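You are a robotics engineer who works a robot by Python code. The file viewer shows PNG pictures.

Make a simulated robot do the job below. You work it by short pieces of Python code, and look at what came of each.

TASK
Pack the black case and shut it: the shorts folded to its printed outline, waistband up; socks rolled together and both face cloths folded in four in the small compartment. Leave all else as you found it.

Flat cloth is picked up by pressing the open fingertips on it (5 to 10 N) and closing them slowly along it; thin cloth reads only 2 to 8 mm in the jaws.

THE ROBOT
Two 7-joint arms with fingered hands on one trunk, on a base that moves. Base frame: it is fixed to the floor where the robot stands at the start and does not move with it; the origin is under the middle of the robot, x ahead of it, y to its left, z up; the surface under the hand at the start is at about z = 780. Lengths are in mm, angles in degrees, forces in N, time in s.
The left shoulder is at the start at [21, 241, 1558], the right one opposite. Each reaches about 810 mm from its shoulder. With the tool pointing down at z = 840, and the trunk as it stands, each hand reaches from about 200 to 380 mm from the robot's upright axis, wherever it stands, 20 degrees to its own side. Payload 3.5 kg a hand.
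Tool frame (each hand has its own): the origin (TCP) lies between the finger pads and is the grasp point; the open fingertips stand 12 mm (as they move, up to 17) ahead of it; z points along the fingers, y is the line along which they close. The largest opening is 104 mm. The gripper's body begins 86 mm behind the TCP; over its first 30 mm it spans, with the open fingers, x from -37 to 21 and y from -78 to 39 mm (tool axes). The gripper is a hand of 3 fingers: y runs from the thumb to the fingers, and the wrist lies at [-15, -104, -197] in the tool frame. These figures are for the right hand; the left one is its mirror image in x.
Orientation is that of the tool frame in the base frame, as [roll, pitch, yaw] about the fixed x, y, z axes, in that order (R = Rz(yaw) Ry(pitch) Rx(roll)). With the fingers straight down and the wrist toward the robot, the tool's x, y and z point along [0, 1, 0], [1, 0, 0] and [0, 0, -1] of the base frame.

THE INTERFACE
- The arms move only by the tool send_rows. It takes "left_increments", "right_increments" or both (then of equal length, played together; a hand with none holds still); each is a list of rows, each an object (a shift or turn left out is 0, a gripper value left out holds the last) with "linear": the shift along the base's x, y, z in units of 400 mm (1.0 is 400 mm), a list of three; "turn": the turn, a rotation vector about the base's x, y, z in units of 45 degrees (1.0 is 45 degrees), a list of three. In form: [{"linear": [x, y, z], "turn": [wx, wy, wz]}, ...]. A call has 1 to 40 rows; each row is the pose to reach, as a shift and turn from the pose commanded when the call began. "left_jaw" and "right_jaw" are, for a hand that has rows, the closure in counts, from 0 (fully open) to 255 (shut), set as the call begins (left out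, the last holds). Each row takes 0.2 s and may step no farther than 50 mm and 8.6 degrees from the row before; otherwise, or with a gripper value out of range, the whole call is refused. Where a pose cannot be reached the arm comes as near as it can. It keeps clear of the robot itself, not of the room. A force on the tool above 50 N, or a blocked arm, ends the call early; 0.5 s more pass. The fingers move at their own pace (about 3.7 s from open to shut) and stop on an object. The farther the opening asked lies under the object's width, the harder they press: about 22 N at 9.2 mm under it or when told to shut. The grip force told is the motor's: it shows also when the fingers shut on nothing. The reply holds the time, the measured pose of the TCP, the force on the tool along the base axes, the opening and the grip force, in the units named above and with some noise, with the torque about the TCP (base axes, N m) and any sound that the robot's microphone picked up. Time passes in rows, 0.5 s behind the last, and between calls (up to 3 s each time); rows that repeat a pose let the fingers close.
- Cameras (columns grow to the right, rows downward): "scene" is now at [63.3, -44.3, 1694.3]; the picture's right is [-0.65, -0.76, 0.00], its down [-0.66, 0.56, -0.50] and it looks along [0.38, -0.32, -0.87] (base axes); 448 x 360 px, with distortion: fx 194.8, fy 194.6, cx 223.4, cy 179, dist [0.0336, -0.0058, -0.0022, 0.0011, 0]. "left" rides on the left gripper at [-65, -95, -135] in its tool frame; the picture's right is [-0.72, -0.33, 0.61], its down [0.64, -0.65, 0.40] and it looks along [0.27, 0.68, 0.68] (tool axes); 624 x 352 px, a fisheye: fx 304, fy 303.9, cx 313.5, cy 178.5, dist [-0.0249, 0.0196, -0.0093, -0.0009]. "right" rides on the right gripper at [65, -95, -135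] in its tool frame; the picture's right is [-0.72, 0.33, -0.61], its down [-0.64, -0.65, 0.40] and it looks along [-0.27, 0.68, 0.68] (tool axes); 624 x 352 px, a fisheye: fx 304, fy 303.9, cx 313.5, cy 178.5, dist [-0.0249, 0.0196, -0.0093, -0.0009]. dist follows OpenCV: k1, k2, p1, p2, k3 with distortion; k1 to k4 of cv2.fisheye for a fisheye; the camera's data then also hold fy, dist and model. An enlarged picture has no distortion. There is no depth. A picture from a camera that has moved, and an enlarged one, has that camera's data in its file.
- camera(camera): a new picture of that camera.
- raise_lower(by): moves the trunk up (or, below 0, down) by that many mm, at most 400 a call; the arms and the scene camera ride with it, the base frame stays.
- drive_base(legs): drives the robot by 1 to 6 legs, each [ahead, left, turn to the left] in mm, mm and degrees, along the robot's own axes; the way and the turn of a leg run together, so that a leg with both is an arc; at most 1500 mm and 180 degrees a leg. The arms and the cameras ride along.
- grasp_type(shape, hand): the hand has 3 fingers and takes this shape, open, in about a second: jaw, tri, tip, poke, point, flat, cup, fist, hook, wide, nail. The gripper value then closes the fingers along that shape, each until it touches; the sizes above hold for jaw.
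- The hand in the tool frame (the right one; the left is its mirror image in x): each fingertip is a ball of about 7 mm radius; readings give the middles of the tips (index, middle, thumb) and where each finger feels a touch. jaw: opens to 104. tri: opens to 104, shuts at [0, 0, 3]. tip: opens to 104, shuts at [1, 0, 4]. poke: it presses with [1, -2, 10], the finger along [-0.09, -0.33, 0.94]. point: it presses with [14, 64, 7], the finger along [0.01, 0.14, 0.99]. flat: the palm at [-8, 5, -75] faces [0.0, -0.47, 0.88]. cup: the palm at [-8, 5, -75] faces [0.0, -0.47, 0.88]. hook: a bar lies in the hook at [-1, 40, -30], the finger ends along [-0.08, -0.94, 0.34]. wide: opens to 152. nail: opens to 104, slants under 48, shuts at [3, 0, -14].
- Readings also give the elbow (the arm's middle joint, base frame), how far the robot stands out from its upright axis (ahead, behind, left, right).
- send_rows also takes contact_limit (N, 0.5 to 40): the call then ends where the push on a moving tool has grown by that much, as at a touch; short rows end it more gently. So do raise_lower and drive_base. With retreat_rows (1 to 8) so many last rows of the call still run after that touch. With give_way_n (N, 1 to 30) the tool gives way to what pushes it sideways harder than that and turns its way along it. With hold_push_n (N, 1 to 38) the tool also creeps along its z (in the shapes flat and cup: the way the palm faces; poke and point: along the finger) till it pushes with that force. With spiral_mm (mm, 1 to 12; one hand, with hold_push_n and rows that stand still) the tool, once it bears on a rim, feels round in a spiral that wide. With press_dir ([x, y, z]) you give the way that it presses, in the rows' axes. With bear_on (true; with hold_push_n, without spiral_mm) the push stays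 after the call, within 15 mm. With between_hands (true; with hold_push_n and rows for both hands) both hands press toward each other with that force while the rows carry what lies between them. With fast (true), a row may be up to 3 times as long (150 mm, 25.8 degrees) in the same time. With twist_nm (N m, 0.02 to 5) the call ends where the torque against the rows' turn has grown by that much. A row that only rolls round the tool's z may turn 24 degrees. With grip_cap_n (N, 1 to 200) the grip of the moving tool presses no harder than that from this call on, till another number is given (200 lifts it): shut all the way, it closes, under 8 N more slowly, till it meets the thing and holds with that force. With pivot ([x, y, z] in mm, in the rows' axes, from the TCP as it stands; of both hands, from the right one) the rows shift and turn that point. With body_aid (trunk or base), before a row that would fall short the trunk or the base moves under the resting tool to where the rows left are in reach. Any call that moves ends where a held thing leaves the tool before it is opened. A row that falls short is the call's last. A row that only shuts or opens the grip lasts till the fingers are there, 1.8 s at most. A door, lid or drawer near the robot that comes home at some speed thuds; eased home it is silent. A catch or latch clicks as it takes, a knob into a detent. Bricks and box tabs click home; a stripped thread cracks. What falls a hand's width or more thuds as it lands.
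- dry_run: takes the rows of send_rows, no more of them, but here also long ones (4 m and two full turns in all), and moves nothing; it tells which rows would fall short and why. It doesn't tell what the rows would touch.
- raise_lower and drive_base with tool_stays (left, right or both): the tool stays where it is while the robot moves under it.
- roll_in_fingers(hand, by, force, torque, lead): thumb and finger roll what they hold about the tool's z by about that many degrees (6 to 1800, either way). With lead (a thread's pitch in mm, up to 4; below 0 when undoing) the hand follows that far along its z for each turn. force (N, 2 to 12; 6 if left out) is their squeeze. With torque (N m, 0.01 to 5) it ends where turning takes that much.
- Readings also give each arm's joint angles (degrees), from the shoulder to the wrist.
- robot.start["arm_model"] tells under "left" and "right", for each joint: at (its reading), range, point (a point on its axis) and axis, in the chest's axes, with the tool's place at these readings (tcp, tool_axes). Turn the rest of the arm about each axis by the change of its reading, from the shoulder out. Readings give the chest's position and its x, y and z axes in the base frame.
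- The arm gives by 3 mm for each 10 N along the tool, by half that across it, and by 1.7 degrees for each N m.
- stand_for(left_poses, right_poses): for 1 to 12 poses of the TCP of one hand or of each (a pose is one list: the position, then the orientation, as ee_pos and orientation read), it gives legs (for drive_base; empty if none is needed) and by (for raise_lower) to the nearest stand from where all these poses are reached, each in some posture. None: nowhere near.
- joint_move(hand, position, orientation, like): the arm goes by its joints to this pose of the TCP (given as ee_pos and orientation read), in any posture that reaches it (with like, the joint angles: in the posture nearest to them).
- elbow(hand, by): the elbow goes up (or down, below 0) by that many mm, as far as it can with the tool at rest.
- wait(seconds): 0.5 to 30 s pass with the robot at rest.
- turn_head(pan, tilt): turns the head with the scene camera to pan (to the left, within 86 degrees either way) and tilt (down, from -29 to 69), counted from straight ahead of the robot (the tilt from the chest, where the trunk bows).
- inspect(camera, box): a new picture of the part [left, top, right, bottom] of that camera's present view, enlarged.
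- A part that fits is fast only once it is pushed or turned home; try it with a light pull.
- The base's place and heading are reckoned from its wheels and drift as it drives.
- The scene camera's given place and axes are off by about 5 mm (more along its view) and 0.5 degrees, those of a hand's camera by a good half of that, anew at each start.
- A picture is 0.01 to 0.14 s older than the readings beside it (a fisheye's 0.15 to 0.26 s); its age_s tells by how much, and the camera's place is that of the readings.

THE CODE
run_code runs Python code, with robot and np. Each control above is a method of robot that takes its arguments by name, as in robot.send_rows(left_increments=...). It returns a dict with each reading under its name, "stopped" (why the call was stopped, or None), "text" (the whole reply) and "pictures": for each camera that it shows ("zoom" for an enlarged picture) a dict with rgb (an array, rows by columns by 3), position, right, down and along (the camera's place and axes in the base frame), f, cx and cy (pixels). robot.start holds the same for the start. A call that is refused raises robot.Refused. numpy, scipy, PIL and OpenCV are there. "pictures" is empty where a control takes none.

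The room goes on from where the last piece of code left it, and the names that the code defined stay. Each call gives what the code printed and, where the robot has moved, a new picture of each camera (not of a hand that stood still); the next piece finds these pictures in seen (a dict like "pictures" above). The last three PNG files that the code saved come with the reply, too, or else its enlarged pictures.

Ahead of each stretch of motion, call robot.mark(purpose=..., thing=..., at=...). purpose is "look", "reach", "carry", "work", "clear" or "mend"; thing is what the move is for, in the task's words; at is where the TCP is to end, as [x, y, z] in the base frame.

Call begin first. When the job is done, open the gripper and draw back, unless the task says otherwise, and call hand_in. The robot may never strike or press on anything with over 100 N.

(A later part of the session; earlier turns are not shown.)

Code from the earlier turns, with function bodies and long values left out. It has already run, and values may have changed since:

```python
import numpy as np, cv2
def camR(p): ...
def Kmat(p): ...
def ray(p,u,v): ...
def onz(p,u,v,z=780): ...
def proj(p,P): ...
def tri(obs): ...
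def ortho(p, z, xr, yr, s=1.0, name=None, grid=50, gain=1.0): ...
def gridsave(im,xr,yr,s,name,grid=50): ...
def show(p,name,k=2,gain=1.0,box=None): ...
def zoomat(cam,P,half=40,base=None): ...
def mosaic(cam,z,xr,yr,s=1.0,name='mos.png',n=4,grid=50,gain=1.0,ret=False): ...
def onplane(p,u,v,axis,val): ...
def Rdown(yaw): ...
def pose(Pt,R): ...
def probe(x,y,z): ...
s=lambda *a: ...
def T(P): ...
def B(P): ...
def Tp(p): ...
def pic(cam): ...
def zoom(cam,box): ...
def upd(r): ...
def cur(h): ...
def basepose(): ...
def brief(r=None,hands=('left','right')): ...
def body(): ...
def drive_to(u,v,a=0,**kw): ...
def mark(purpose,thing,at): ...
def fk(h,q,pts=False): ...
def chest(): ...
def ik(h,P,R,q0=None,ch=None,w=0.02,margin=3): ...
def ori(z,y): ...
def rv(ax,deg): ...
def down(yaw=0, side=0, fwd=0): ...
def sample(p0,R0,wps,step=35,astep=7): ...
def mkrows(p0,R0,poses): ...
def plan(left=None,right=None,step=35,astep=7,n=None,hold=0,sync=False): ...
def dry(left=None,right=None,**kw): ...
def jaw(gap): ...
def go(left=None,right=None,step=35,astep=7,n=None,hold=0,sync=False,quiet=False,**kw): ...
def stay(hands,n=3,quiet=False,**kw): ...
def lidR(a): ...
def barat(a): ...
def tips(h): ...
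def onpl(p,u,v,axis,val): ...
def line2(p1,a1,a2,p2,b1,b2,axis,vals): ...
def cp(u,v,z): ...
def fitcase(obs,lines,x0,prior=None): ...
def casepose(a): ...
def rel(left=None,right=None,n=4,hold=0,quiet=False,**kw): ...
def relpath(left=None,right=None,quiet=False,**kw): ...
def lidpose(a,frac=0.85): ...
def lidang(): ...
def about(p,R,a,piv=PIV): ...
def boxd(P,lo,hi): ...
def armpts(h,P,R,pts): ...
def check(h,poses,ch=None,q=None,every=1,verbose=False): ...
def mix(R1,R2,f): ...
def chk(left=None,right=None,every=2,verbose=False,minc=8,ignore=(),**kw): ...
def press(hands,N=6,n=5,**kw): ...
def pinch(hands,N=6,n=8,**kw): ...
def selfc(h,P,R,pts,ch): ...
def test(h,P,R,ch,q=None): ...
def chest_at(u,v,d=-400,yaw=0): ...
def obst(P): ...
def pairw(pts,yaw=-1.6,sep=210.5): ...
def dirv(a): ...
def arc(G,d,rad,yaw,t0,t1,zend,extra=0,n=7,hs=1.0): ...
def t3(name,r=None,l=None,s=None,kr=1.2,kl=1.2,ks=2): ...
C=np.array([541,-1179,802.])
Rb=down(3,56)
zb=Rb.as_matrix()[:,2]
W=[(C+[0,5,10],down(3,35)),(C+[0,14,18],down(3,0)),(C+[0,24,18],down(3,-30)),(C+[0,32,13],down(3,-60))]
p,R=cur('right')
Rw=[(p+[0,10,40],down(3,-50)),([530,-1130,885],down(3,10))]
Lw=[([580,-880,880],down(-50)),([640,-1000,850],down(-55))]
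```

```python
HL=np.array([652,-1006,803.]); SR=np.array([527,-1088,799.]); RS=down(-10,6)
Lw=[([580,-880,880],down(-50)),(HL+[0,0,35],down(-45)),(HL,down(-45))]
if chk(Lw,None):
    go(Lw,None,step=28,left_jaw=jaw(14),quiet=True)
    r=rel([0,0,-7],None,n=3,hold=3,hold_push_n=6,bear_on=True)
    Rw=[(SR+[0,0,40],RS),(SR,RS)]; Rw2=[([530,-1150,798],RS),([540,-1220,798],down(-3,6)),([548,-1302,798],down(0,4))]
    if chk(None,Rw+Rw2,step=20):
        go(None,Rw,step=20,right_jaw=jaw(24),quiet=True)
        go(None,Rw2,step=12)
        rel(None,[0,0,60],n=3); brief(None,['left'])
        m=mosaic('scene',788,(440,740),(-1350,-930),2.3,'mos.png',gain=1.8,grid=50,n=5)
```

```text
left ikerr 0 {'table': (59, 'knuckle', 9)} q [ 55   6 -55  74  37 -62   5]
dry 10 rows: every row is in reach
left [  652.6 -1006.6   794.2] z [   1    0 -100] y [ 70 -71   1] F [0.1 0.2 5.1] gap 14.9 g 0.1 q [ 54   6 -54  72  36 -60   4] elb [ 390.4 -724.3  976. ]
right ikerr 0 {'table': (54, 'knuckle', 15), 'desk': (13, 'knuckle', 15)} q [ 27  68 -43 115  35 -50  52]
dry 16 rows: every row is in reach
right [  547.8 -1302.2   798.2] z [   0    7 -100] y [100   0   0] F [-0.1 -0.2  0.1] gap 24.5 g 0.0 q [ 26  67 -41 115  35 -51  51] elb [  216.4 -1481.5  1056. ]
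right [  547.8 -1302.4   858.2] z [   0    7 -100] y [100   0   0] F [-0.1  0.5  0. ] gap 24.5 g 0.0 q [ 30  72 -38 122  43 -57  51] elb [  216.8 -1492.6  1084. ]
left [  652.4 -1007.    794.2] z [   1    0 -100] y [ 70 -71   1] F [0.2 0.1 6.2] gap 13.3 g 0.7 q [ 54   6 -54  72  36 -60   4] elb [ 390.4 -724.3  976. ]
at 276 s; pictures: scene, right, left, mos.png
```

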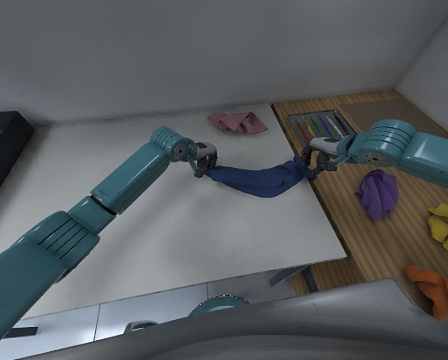

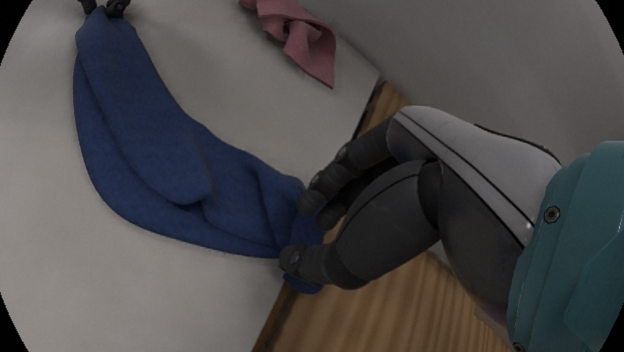

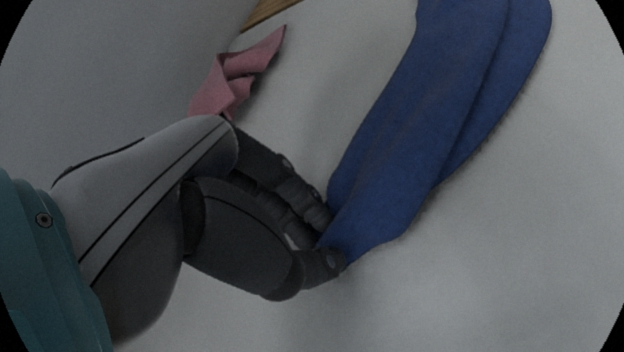

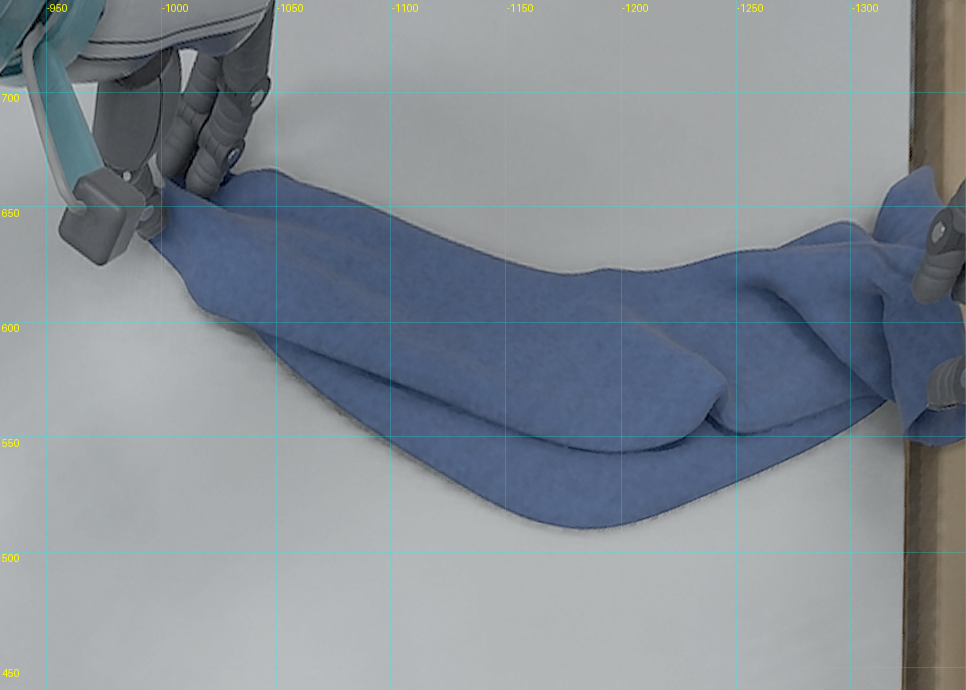

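```python
zr=zoomat('right',[590,-1300,790],80); show(zr,'a.png',1.1,2)
SR=np.array([592,-1250,798.]); RS=down(5,4)
Rw=[(SR+[0,-5,35],RS),(SR,RS)]
if chk(None,Rw,step=20):
    pinch('left',6,4,quiet=True)
    go(None,Rw,step=18,right_jaw=jaw(26))
    pl,Rl=cur('left')
    Lw=[(pl+[-5,25,8],down(-48)),([610,-800,803],down(-68)),([600,-740,800],down(-72))]
    if chk(Lw,None,step=20):
        go(Lw,None,step=20)
        m=mosaic('scene',788,(440,740),(-1300,-650),1.7,'mos.png',gain=1.8,grid=50,n=4)
```

```text
right ikerr 0 {'table': (54, 'knuckle', 5), 'desk': (59, 'thumb', 5)} q [ 35  55 -45 108  36 -57  42]
dry 6 rows: every row is in reach
right [  592.2 -1249.6   798.2] z [  -1    7 -100] y [100   9   0] F [-0.6 -0.5  0.7] gap 26.0 g 0.0 q [ 36  55 -46 108  36 -56  42] elb [  261.7 -1445.7  1018. ]
left ikerr 0 {'table': (56, 'knuckle', 0)} q [ 45  43 -41  85  82 -68 -52]
dry 14 rows: every row is in reach
left [ 600.2 -738.4  796. ] z [   0    1 -100] y [ 32 -95  -1] F [-0.2 -0.4  1.2] gap 3.4 g 20.2 q [ 45  43 -41  85  82 -67 -52] elb [ 319.9 -537.2 1003. ]
at 283 s; pictures: scene, right, left, a.png, mos.png
```

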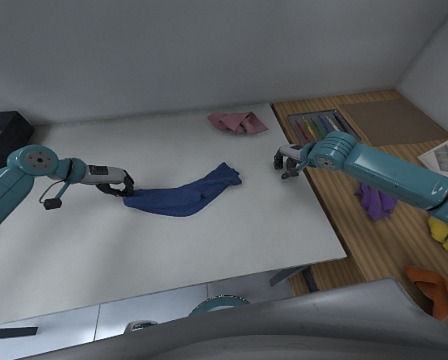

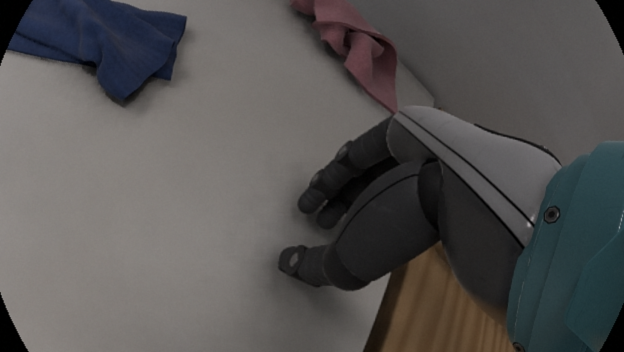

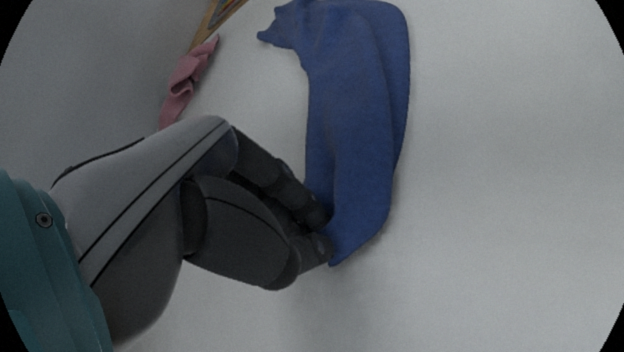

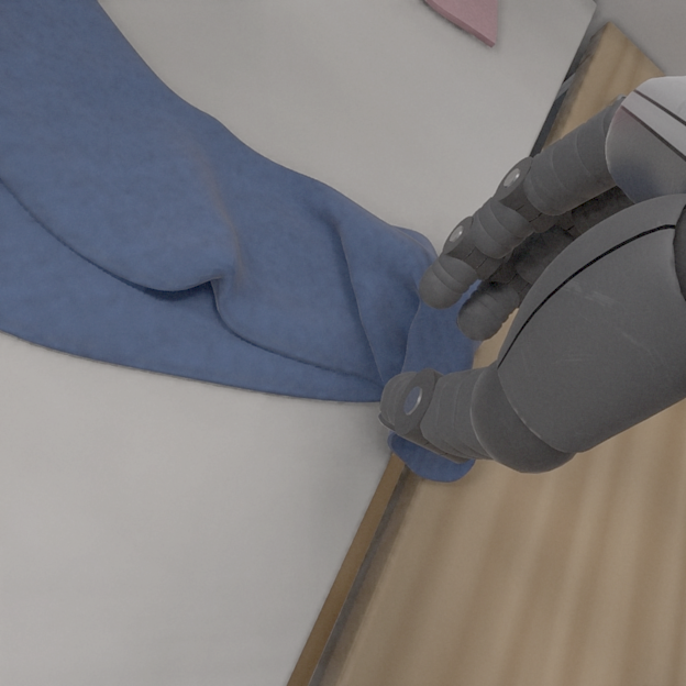

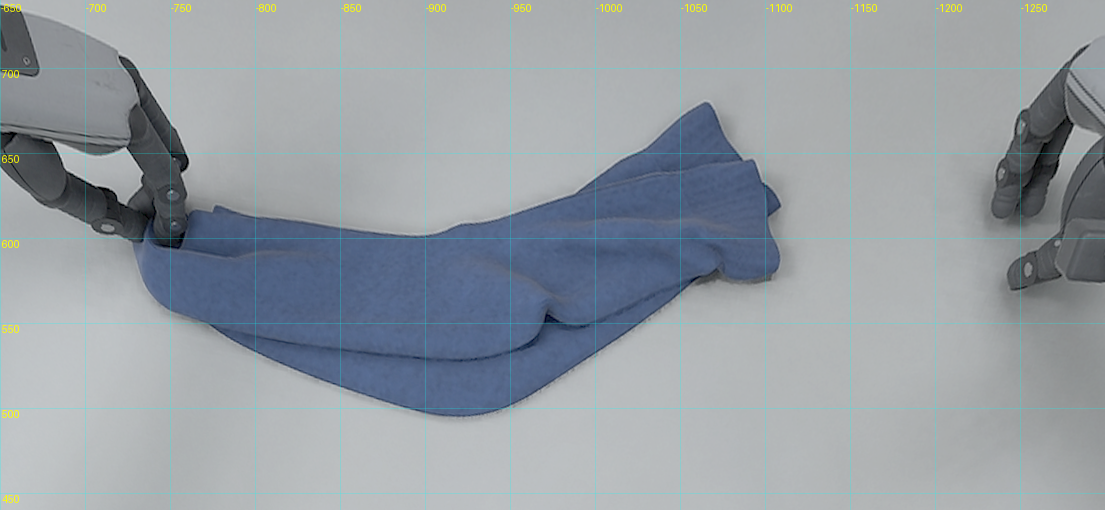

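```python
mark('clear','socks',[560,-740,900])
r=rel([0,0,4],[0,0,40],n=3,hold=3,left_jaw=jaw(30),quiet=True)
Lw=[(cur('left')[0]+[0,0,45],cur('left')[1]),([500,-800,920],down(-50))]
Rw=[([590,-1240,870],down(30)),([575,-1220,880],down(85))]
if chk(Lw,Rw,step=30):
    go(Lw,Rw,step=30,right_jaw=jaw(38),quiet=True)
    mark('reach','socks',[575,-790,795])
    r=drive_to(90,-530,0); brief(r); body()
    m=mosaic('scene',788,(440,740),(-1200,-650),2,'mos.png',gain=1.8,grid=50,n=4)
    zr=zoomat('right',[575,-770,790],100); ortho(zr,788,(480,680),(-900,-680),4,'a.png',gain=2,grid=20)
```

```text
left ikerr 0 {} q [ 40  53 -36 132  62 -75   9]
right ikerr 0 {} q [ 55  50 -45  91  95 -78 -59]
dry 12 rows: every row is in reach
left [ 503.2 -364.6  920.1] z [   0    0 -100] y [ 64 -77   0] F [-0.2  0.2  0. ] gap 32.2 g 0.2 q [ 42  55 -38 132  63 -73  10] elb [ 292.4  -56.6 1034. ]
right [ 577.7 -785.2  880.4] z [   0    1 -100] y [  9 100   1] F [-0.4  0.4 -0.3] gap 37.2 g 0.0 q [ 57  51 -47  91  96 -77 -59] elb [ 325.1 -996.1 1054. ]
base [  91.8 -529.2   -0.9] chest [ 144.5 -532.9 1179.8] pitch 8.6 travel [-274.0, 480.0] out [550.0, 240.0, 550.0, 540.0] head [-9.9, 55.0] t 289.9
at 290 s; pictures: scene, right, left, mos.png, a.png
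```

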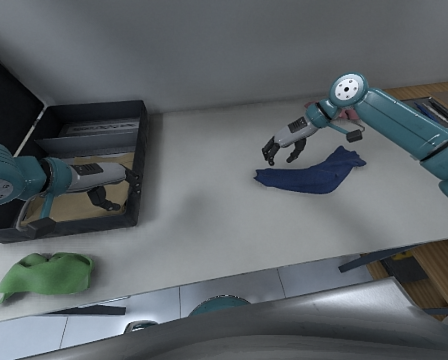

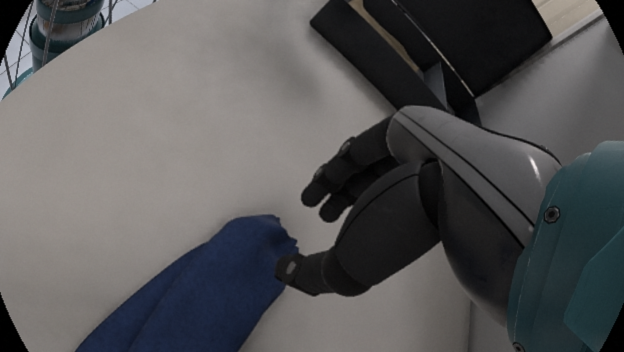

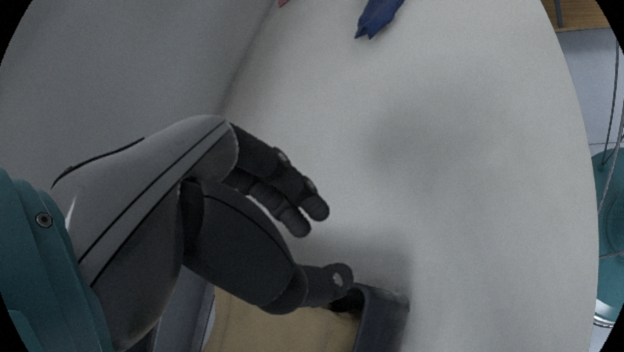

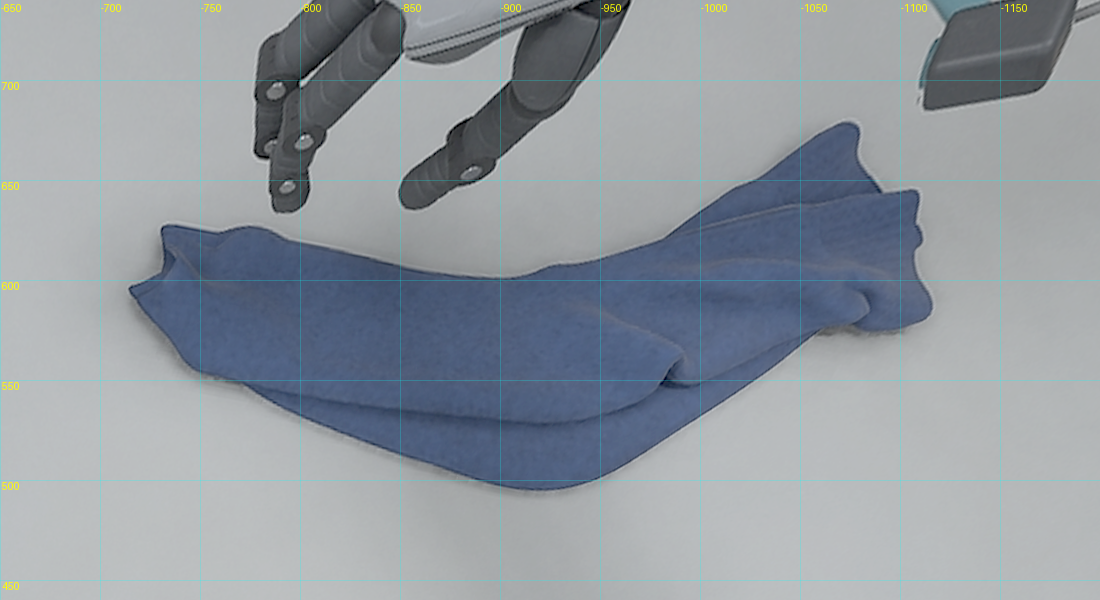

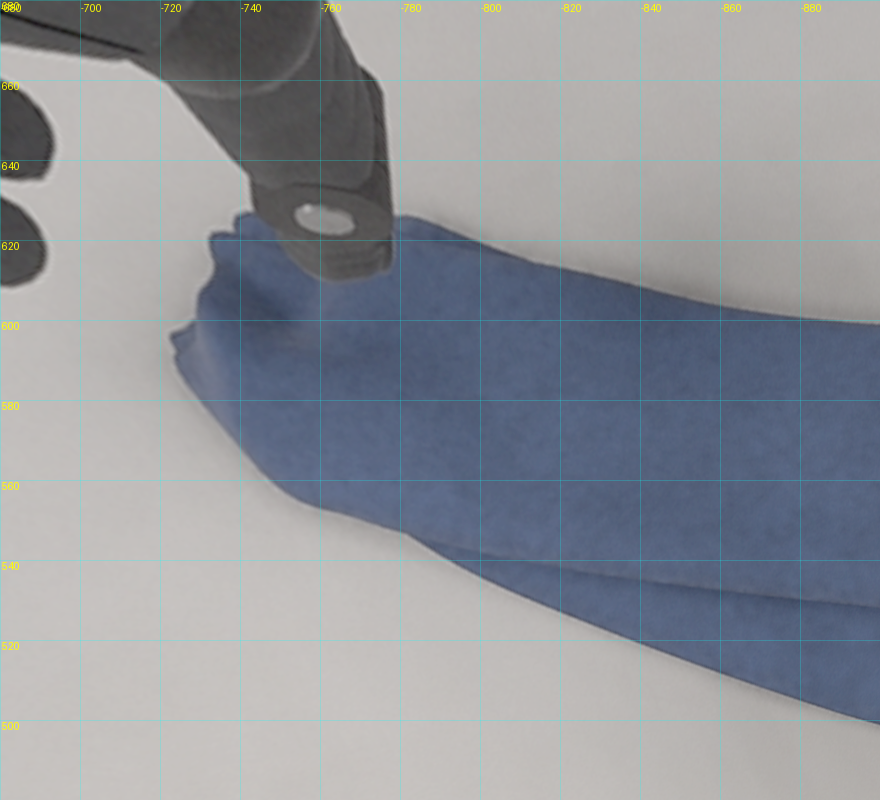

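```python
YA=77; db=dirv(YA); G=np.array([582,-788,795.])
W=[(G+[0,0,30],down(YA)),(G+[0,0,8],down(YA))]
if chk(None,W,step=22):
    go(None,W,step=22,quiet=True)
    r=rel(None,[0,0,-7],n=3,hold=3,hold_push_n=7,quiet=True)
    mark('work','socks',G+db*55+[0,0,12])
    r=pinch('right',7,7)
    W=[(G+[0,0,25],down(YA,0,-12)),(G-db*8+[0,0,52],down(YA,0,-42))]
    if chk(None,W,step=12,astep=6):
        go(None,W,step=12,astep=6)
        zs=zoomat('scene',G+[0,0,20],32); show(zs,'a.png',2,1.8)
        zr=zoomat('right',G+[0,0,30],80); show(zr,'c.png',1.1,2)
```

```text
right ikerr 0 {'table': (59, 'knuckle', 3)} q [ 49  49 -49  86  91 -66 -59]
dry 4 rows: every row is in reach
right [ 582.9 -787.6  795.4] z [   0    0 -100] y [23 97  0] F [ 0.8 -1.4  5.9] gap 0.0 g 21.9 q [ 48  48 -48  85  91 -66 -60] elb [ 311.5 -985.8 1022. ]
right ikerr 0 {'table': (59, 'knuckle', 0)} q [ 69  35 -67  87  63 -98 -32]
dry 8 rows: every row is in reach
right [ 579.6 -795.4  842.5] z [-15 -65 -75] y [ 17  73 -67] F [ 0.1  2.4 -0.8] gap 0.0 g 21.4 q [ 69  35 -67  87  63 -97 -32] elb [ 392.6 -926.7 1056. ]
at 300 s; pictures: scene, right, a.png, c.png
```

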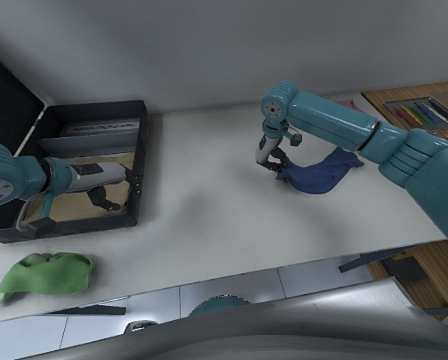

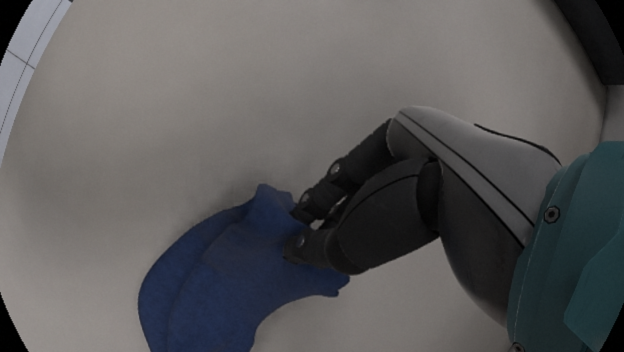

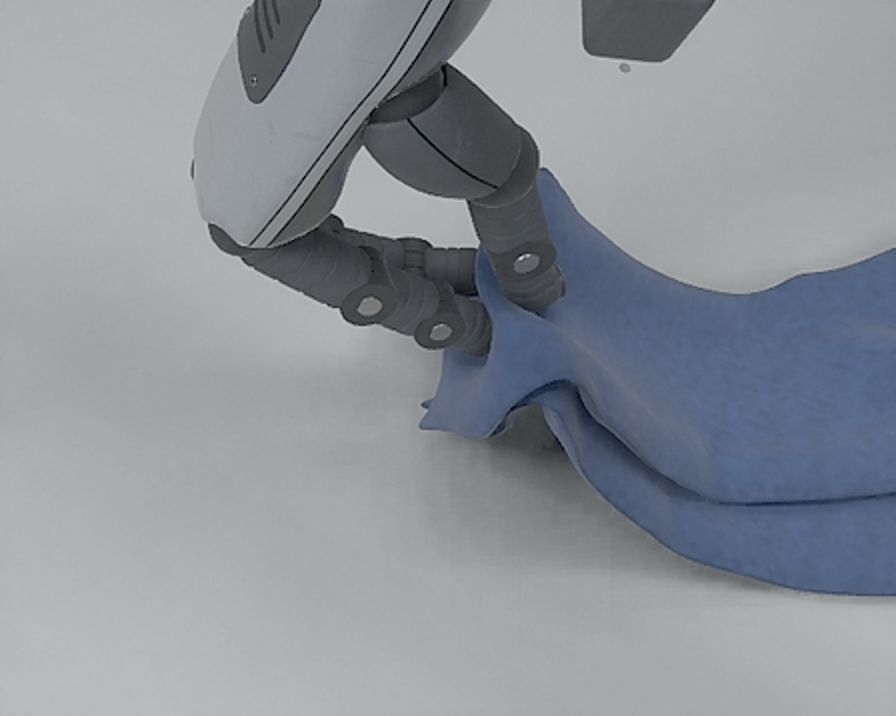

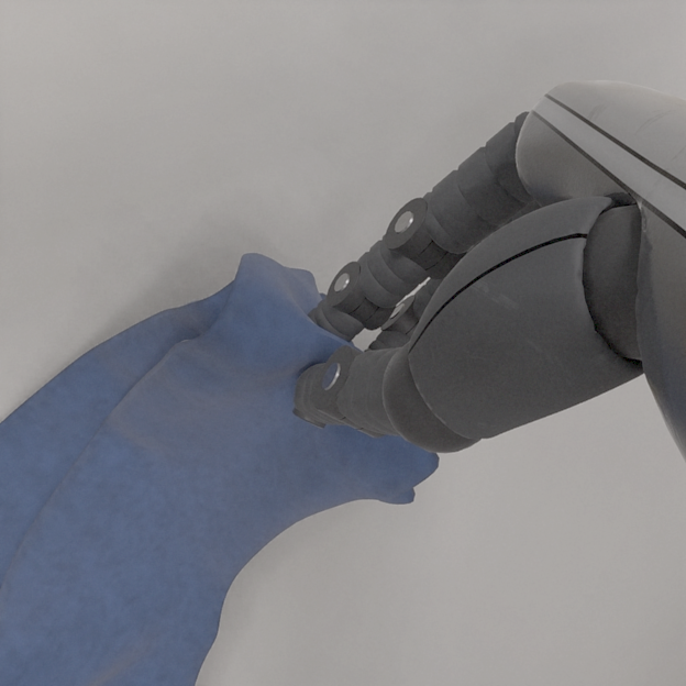

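```python
p,R=cur('right'); P=np.array([p[0],p[1],0])
W=[(P+db*5+[0,0,826],down(YA,0,-52)),(P+db*25+[0,0,814],down(YA,0,-52)),(P+db*55+[0,0,804],down(YA,0,-50))]
if chk(None,W,step=9,astep=4,minc=0):
    go(None,W,step=9,astep=4)
    zs=zoomat('scene',G+db*30+[0,0,10],32); show(zs,'a.png',2,1.8)
    zl=zoomat('left',G+db*30+[0,0,0],24); show(zl,'c.png',1.1,2)
```

```text
right ikerr 0 {'table': (19, 'knuckle', 8)} q [ 69  20 -74  71  56 -98 -29]
dry 9 rows: every row is in reach
right [ 591.2 -742.1  803.7] z [-18 -75 -64] y [ 14  62 -77] F [ 0.2  2.7 -1.1] gap 0.0 g 21.7 q [ 69  20 -73  71  56 -98 -30] elb [ 420.7 -850.7 1040. ]
at 302 s; pictures: scene, right, a.png, c.png
```

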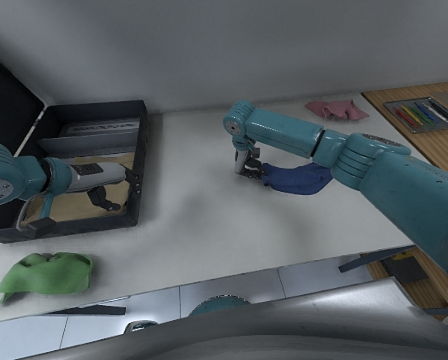

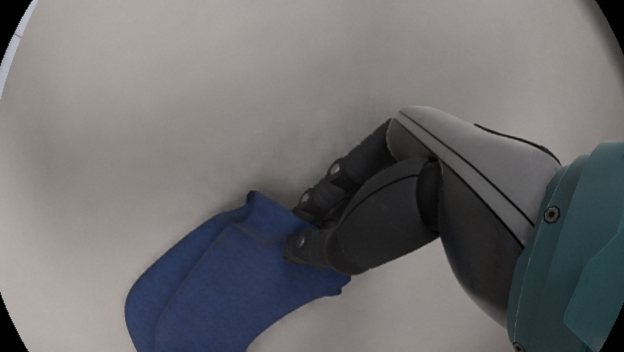

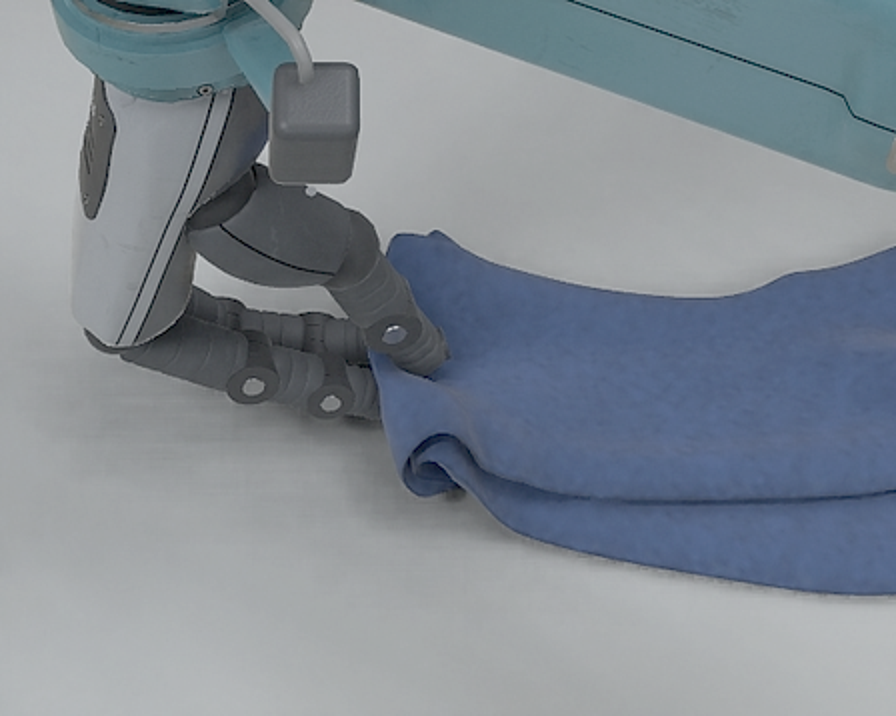

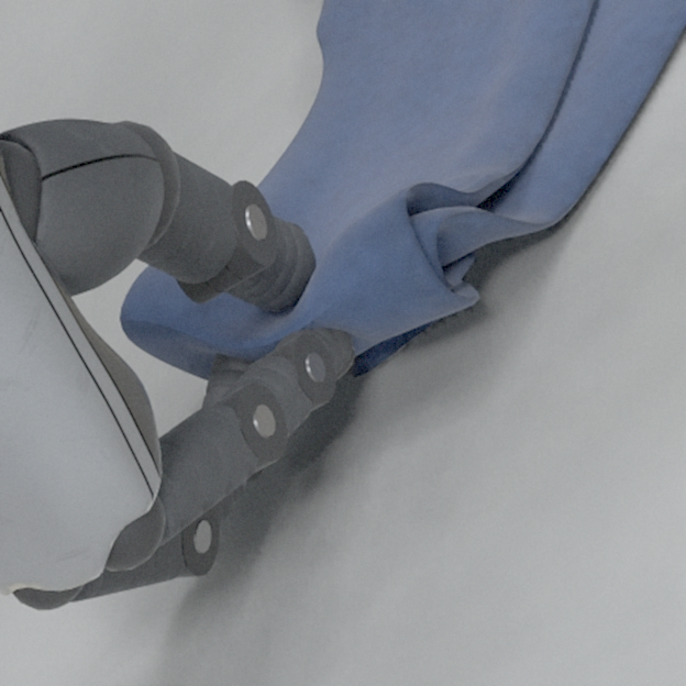

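```python
p,R=cur('right')
rel(None,[0,0,3],n=2,hold=2,right_jaw=jaw(17),quiet=True)
W=[(p+db*25+[0,0,10],R),(p+db*25+[0,0,45],down(YA,0,-30)),(p-db*40+[0,0,70],down(YA))]
go(None,W[:1],step=10,quiet=True); go(None,W[1:],step=20,right_jaw=jaw(38))
zs=zoomat('scene',p-db*40,32); show(zs,'a.png',2,1.8)
zl=zoomat('left',p-db*30,24); show(zl,'c.png',1.1,2)
zr=zoomat('right',p-db*40-[0,0,15],100); ortho(zr,792,(490,690),(-900,-680),4,'b.png',gain=2,grid=20)
```

```text
right [ 582.5 -781.9  873.6] z [   0    0 -100] y [22 97  1] F [ 0.5 -0.3  0.3] gap 38.1 g 0.0 q [ 52  50 -42  93  91 -74 -51] elb [ 315.6 -995.1 1041. ]
at 306 s; pictures: scene, right, a.png, c.png, b.png
```

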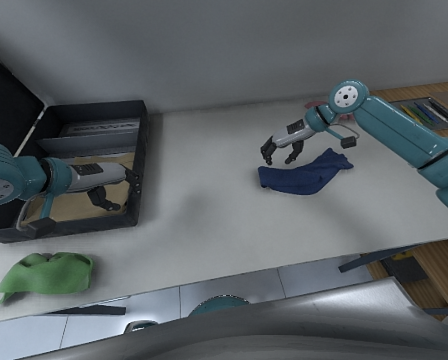

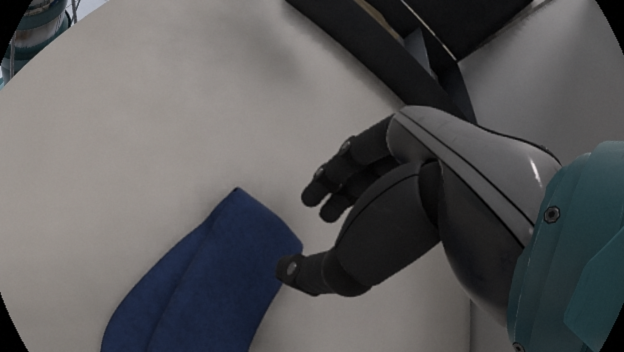

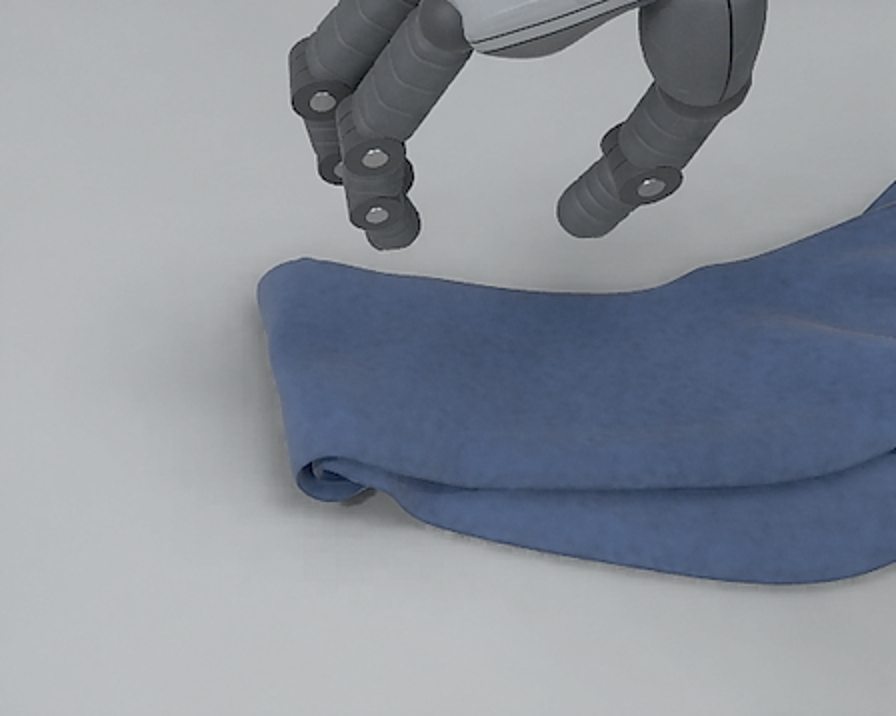

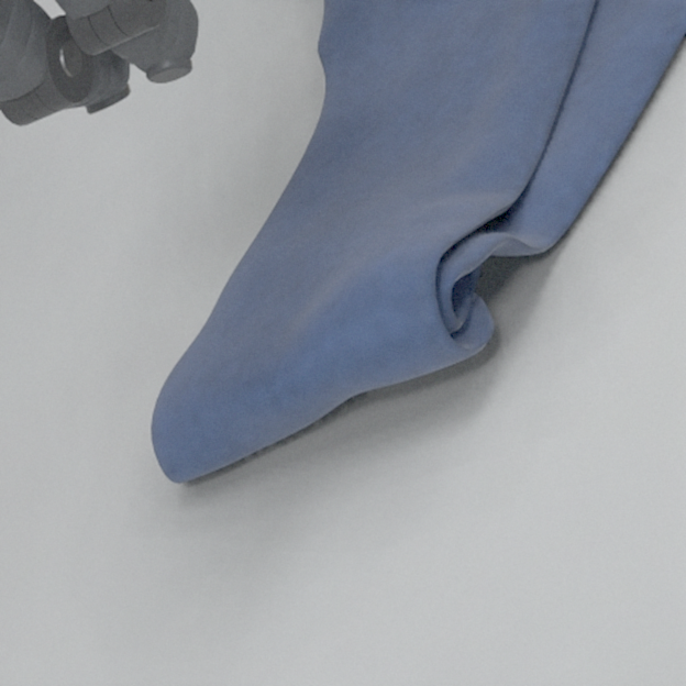

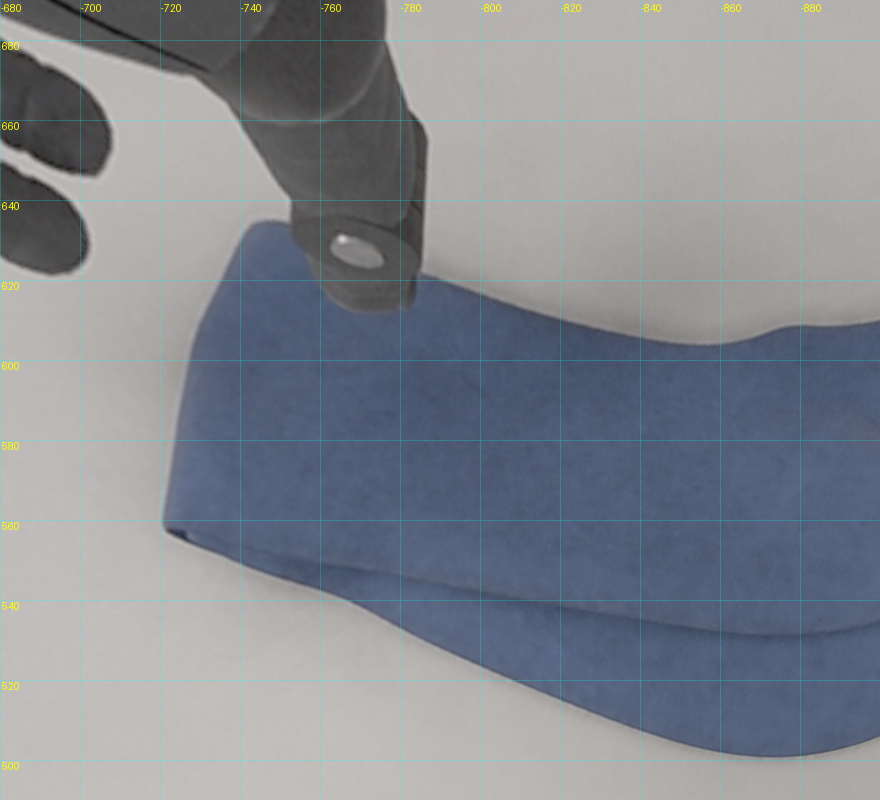

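```python
def roll_lift(G,YA,h=52,gap=38,tilt=-42,back=8):
    db=dirv(YA)
    W=[(G+[0,0,35],down(YA)),(G+[0,0,9],down(YA))]
    if not chk(None,W,step=22): return False
    go(None,W,step=20,quiet=True,right_jaw=jaw(gap))
    rel(None,[0,0,-7],n=3,hold=3,hold_push_n=7,quiet=True)
    mark('work','socks',G+db*55+[0,0,12])
    pinch('right',7,7)
    W=[(G+[0,0,h*0.5],down(YA,0,-12)),(G-db*back+[0,0,h],down(YA,0,tilt))]
    if chk(None,W,step=12,astep=6): go(None,W,step=12,astep=6); return True
YA=78; db=dirv(YA); G=np.array([582,-789,795.])
roll_lift(G,YA,h=55)
zs=zoomat('scene',G+[0,0,20],32); show(zs,'a.png',2,1.8)
zl=zoomat('left',G+[0,0,10],24); show(zl,'c.png',1.1,2)
```

```text
right ikerr 0 {} q [ 47  48 -44  85  89 -69 -60]
dry 4 rows: every row is in reach
right [ 582.5 -788.5  799. ] z [   0    0 -100] y [20 98  0] F [-1.   0.4  6.5] gap 0.0 g 22.2 q [ 46  47 -44  84  89 -70 -61] elb [ 311.2 -979.7 1015. ]
right ikerr 0 {} q [  67   34  -63   87   61 -100  -34]
dry 7 rows: every row is in reach
right [ 579.8 -798.   846.8] z [-14 -66 -74] y [ 16  73 -67] F [ 0.1  2.8 -0.7] gap 0.0 g 22.0 q [  67   35  -63   88   61 -100  -33] elb [ 389.2 -925.4 1049. ]
at 315 s; pictures: scene, right, a.png, c.png
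```

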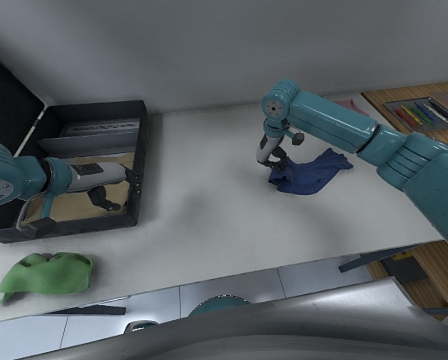

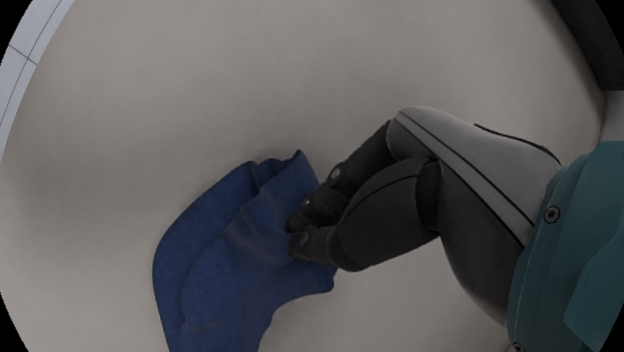

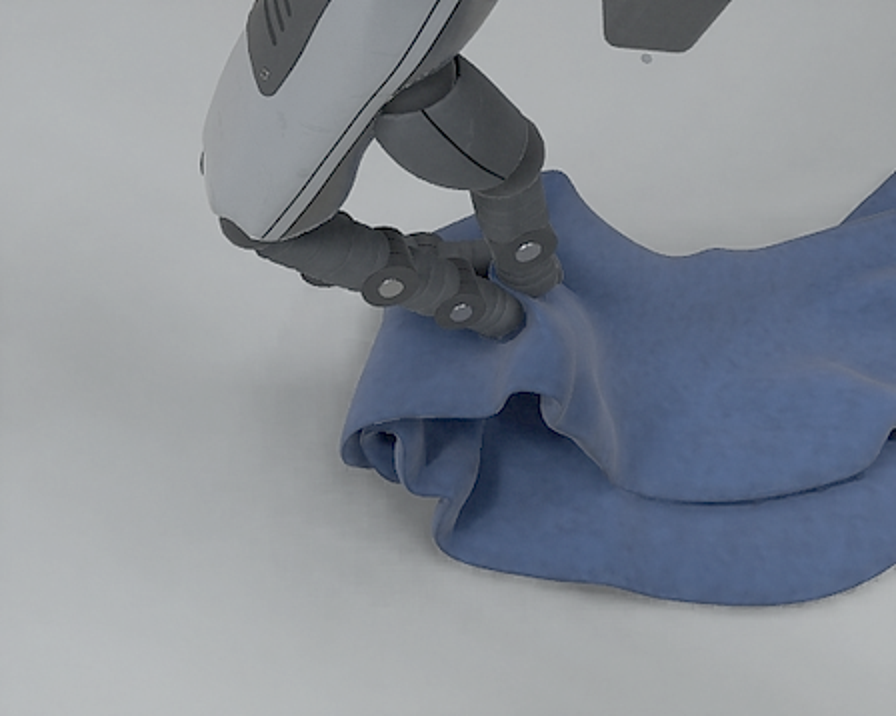

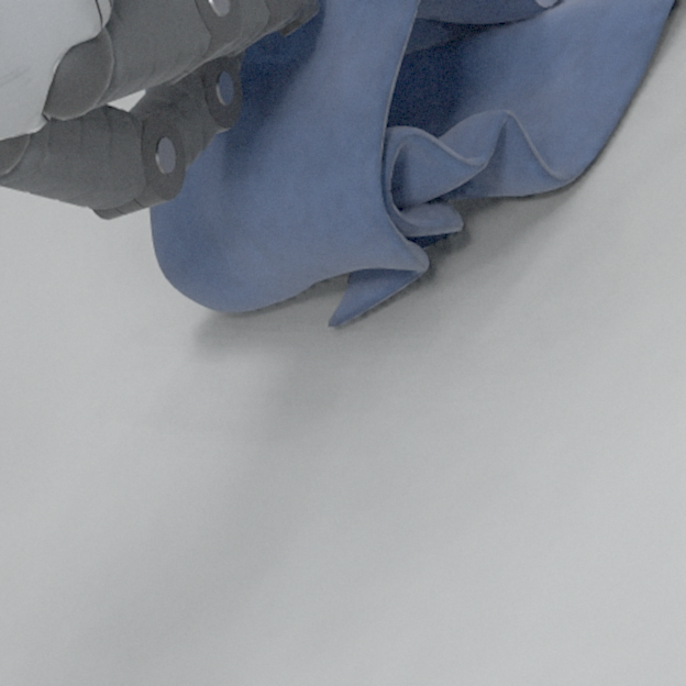

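```python
mark('mend','socks',G)
W=[(G+[0,0,28],down(YA,0,-14)),(G+[0,0,7],down(YA,0,4))]
go(None,W,step=12,astep=6,quiet=True)
rel(None,[0,0,0],n=6,right_jaw=jaw(42))
rel(None,[0,0,25],n=2,quiet=True)
zs=zoomat('scene',G+[0,0,0],32); show(zs,'a.png',2,1.8)
zl=zoomat('left',G+[0,10,-5],24); show(zl,'c.png',1.1,2)
zr=zoomat('right',G,100); ortho(zr,792,(490,690),(-900,-680),4,'b.png',gain=2,grid=20)
```

```text
right [ 582.7 -788.8  801.8] z [   1    7 -100] y [21 98  7] F [ 0.3 -0.1  1.2] gap 40.9 g 0.1 q [ 44  47 -41  84  92 -69 -65] elb [ 303.6 -982.4 1011. ]
at 321 s; pictures: scene, right, a.png, c.png, b.png
```

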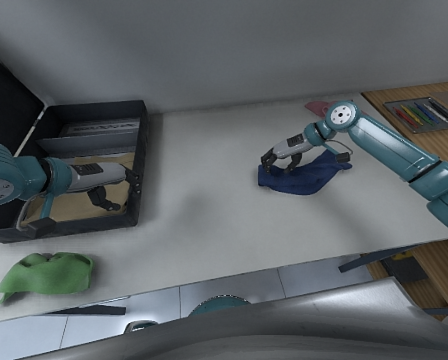

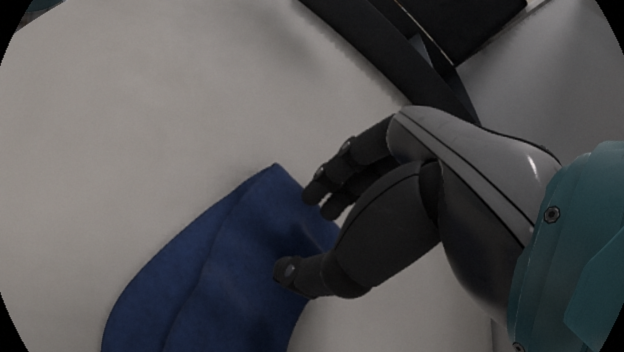

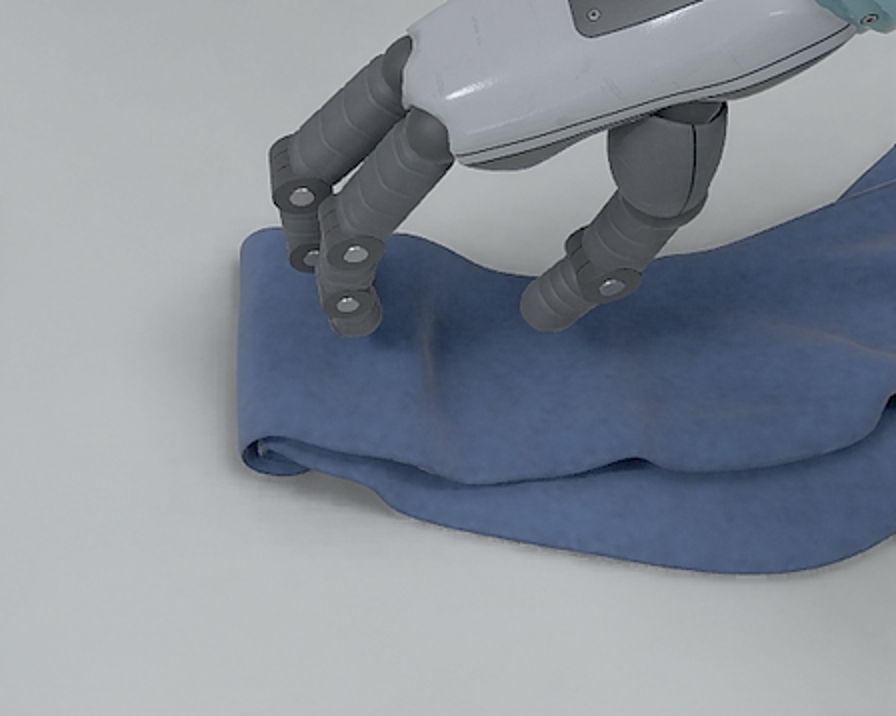

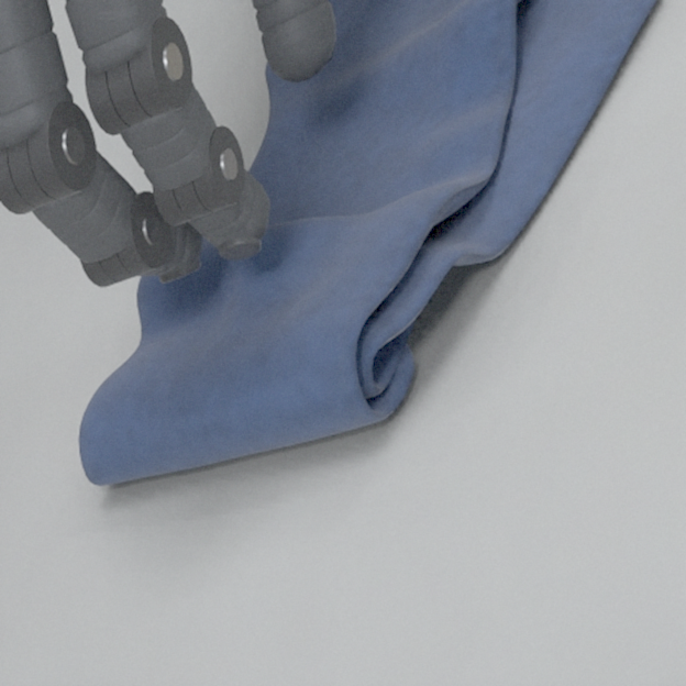

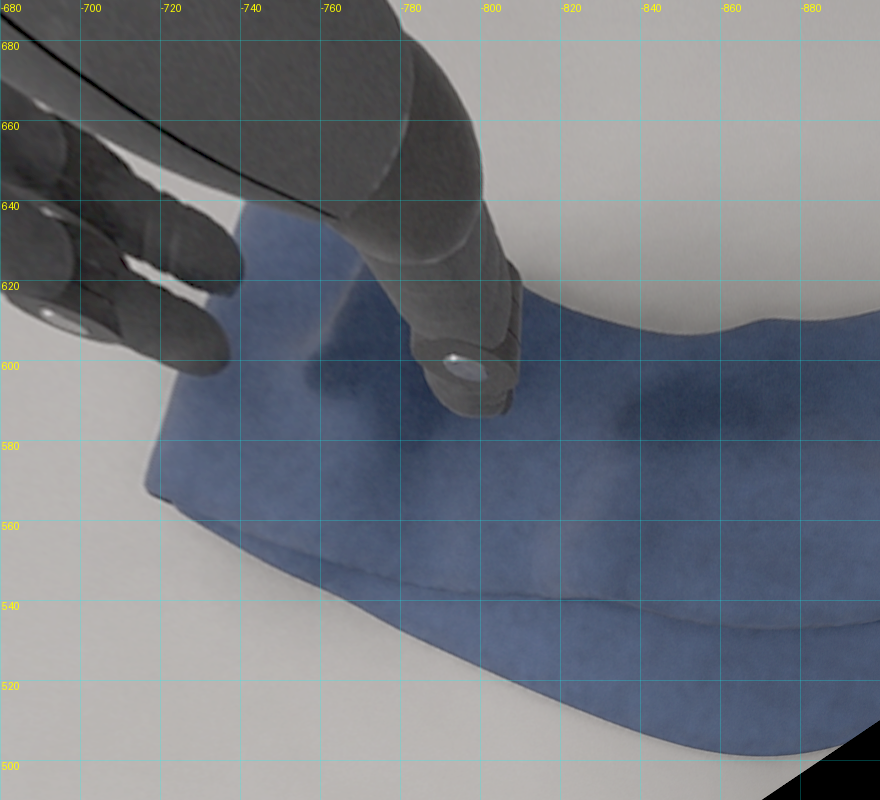

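```python
def roll_lift(G,YA,h=52,gap=44,tilt=-42,back=8,t0=7,N=9,zs0=802,purpose='work'):
    db=dirv(YA); R0=down(YA,0,t0); P=np.array([G[0],G[1],0])
    W=[(P+[0,0,max(zs0+18,cur('right')[0][2]*0.5+zs0*0.5)],R0),(P+[0,0,zs0+3],R0)]
    if not chk(None,W,step=22): return False
    go(None,W,step=18,quiet=True,right_jaw=jaw(gap))
    rel(None,[0,0,-6],n=3,hold=5,hold_push_n=N,press_dir=[0,0,-1])
    mark(purpose,'socks',G+db*55+[0,0,12])
    pinch('right',N,8,press_dir=[0,0,-1])
    W=[(G+[0,0,h*0.5],down(YA,0,-10)),(G-db*back+[0,0,h],down(YA,0,tilt))]
    if chk(None,W,step=12,astep=6): go(None,W,step=12,astep=6); return True
YA=74; db=dirv(YA); G=np.array([580,-793,795.])
roll_lift(G,YA,h=56)
zs=zoomat('scene',G+[0,0,20],32); show(zs,'a.png',2,1.8)
zl=zoomat('left',G+[0,0,10],24); show(zl,'c.png',1.1,2)
```

```text
right ikerr 0 {'table': (56, 'thumb', 1)} q [ 40  49 -38  86  95 -65 -64]
dry 2 rows: every row is in reach
right [ 580.3 -792.5  798.1] z [  3  12 -99] y [27 95 12] F [-1.3 -1.1  9.4] gap 44.6 g 0.0 q [ 41  49 -40  85  95 -64 -64] elb [ 291.  -990.4 1009.9]
right [ 580.5 -791.2  798.4] z [  4  12 -99] y [27 95 13] F [-1.4  0.7  8.6] gap 0.0 g 22.4 q [ 41  49 -39  85  96 -64 -65] elb [ 290.8 -989.4 1009. ]
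right ikerr 0 {} q [  67   35  -62   87   61 -100  -30]
dry 9 rows: every row is in reach
right [ 576.7 -802.2  845.7] z [-19 -65 -74] y [ 20  71 -67] F [ 0.3  2.3 -0.4] gap 0.0 g 22.2 q [  67   35  -63   87   61 -100  -30] elb [ 388.7 -927.5 1049. ]
at 331 s; pictures: scene, right, a.png, c.png
```

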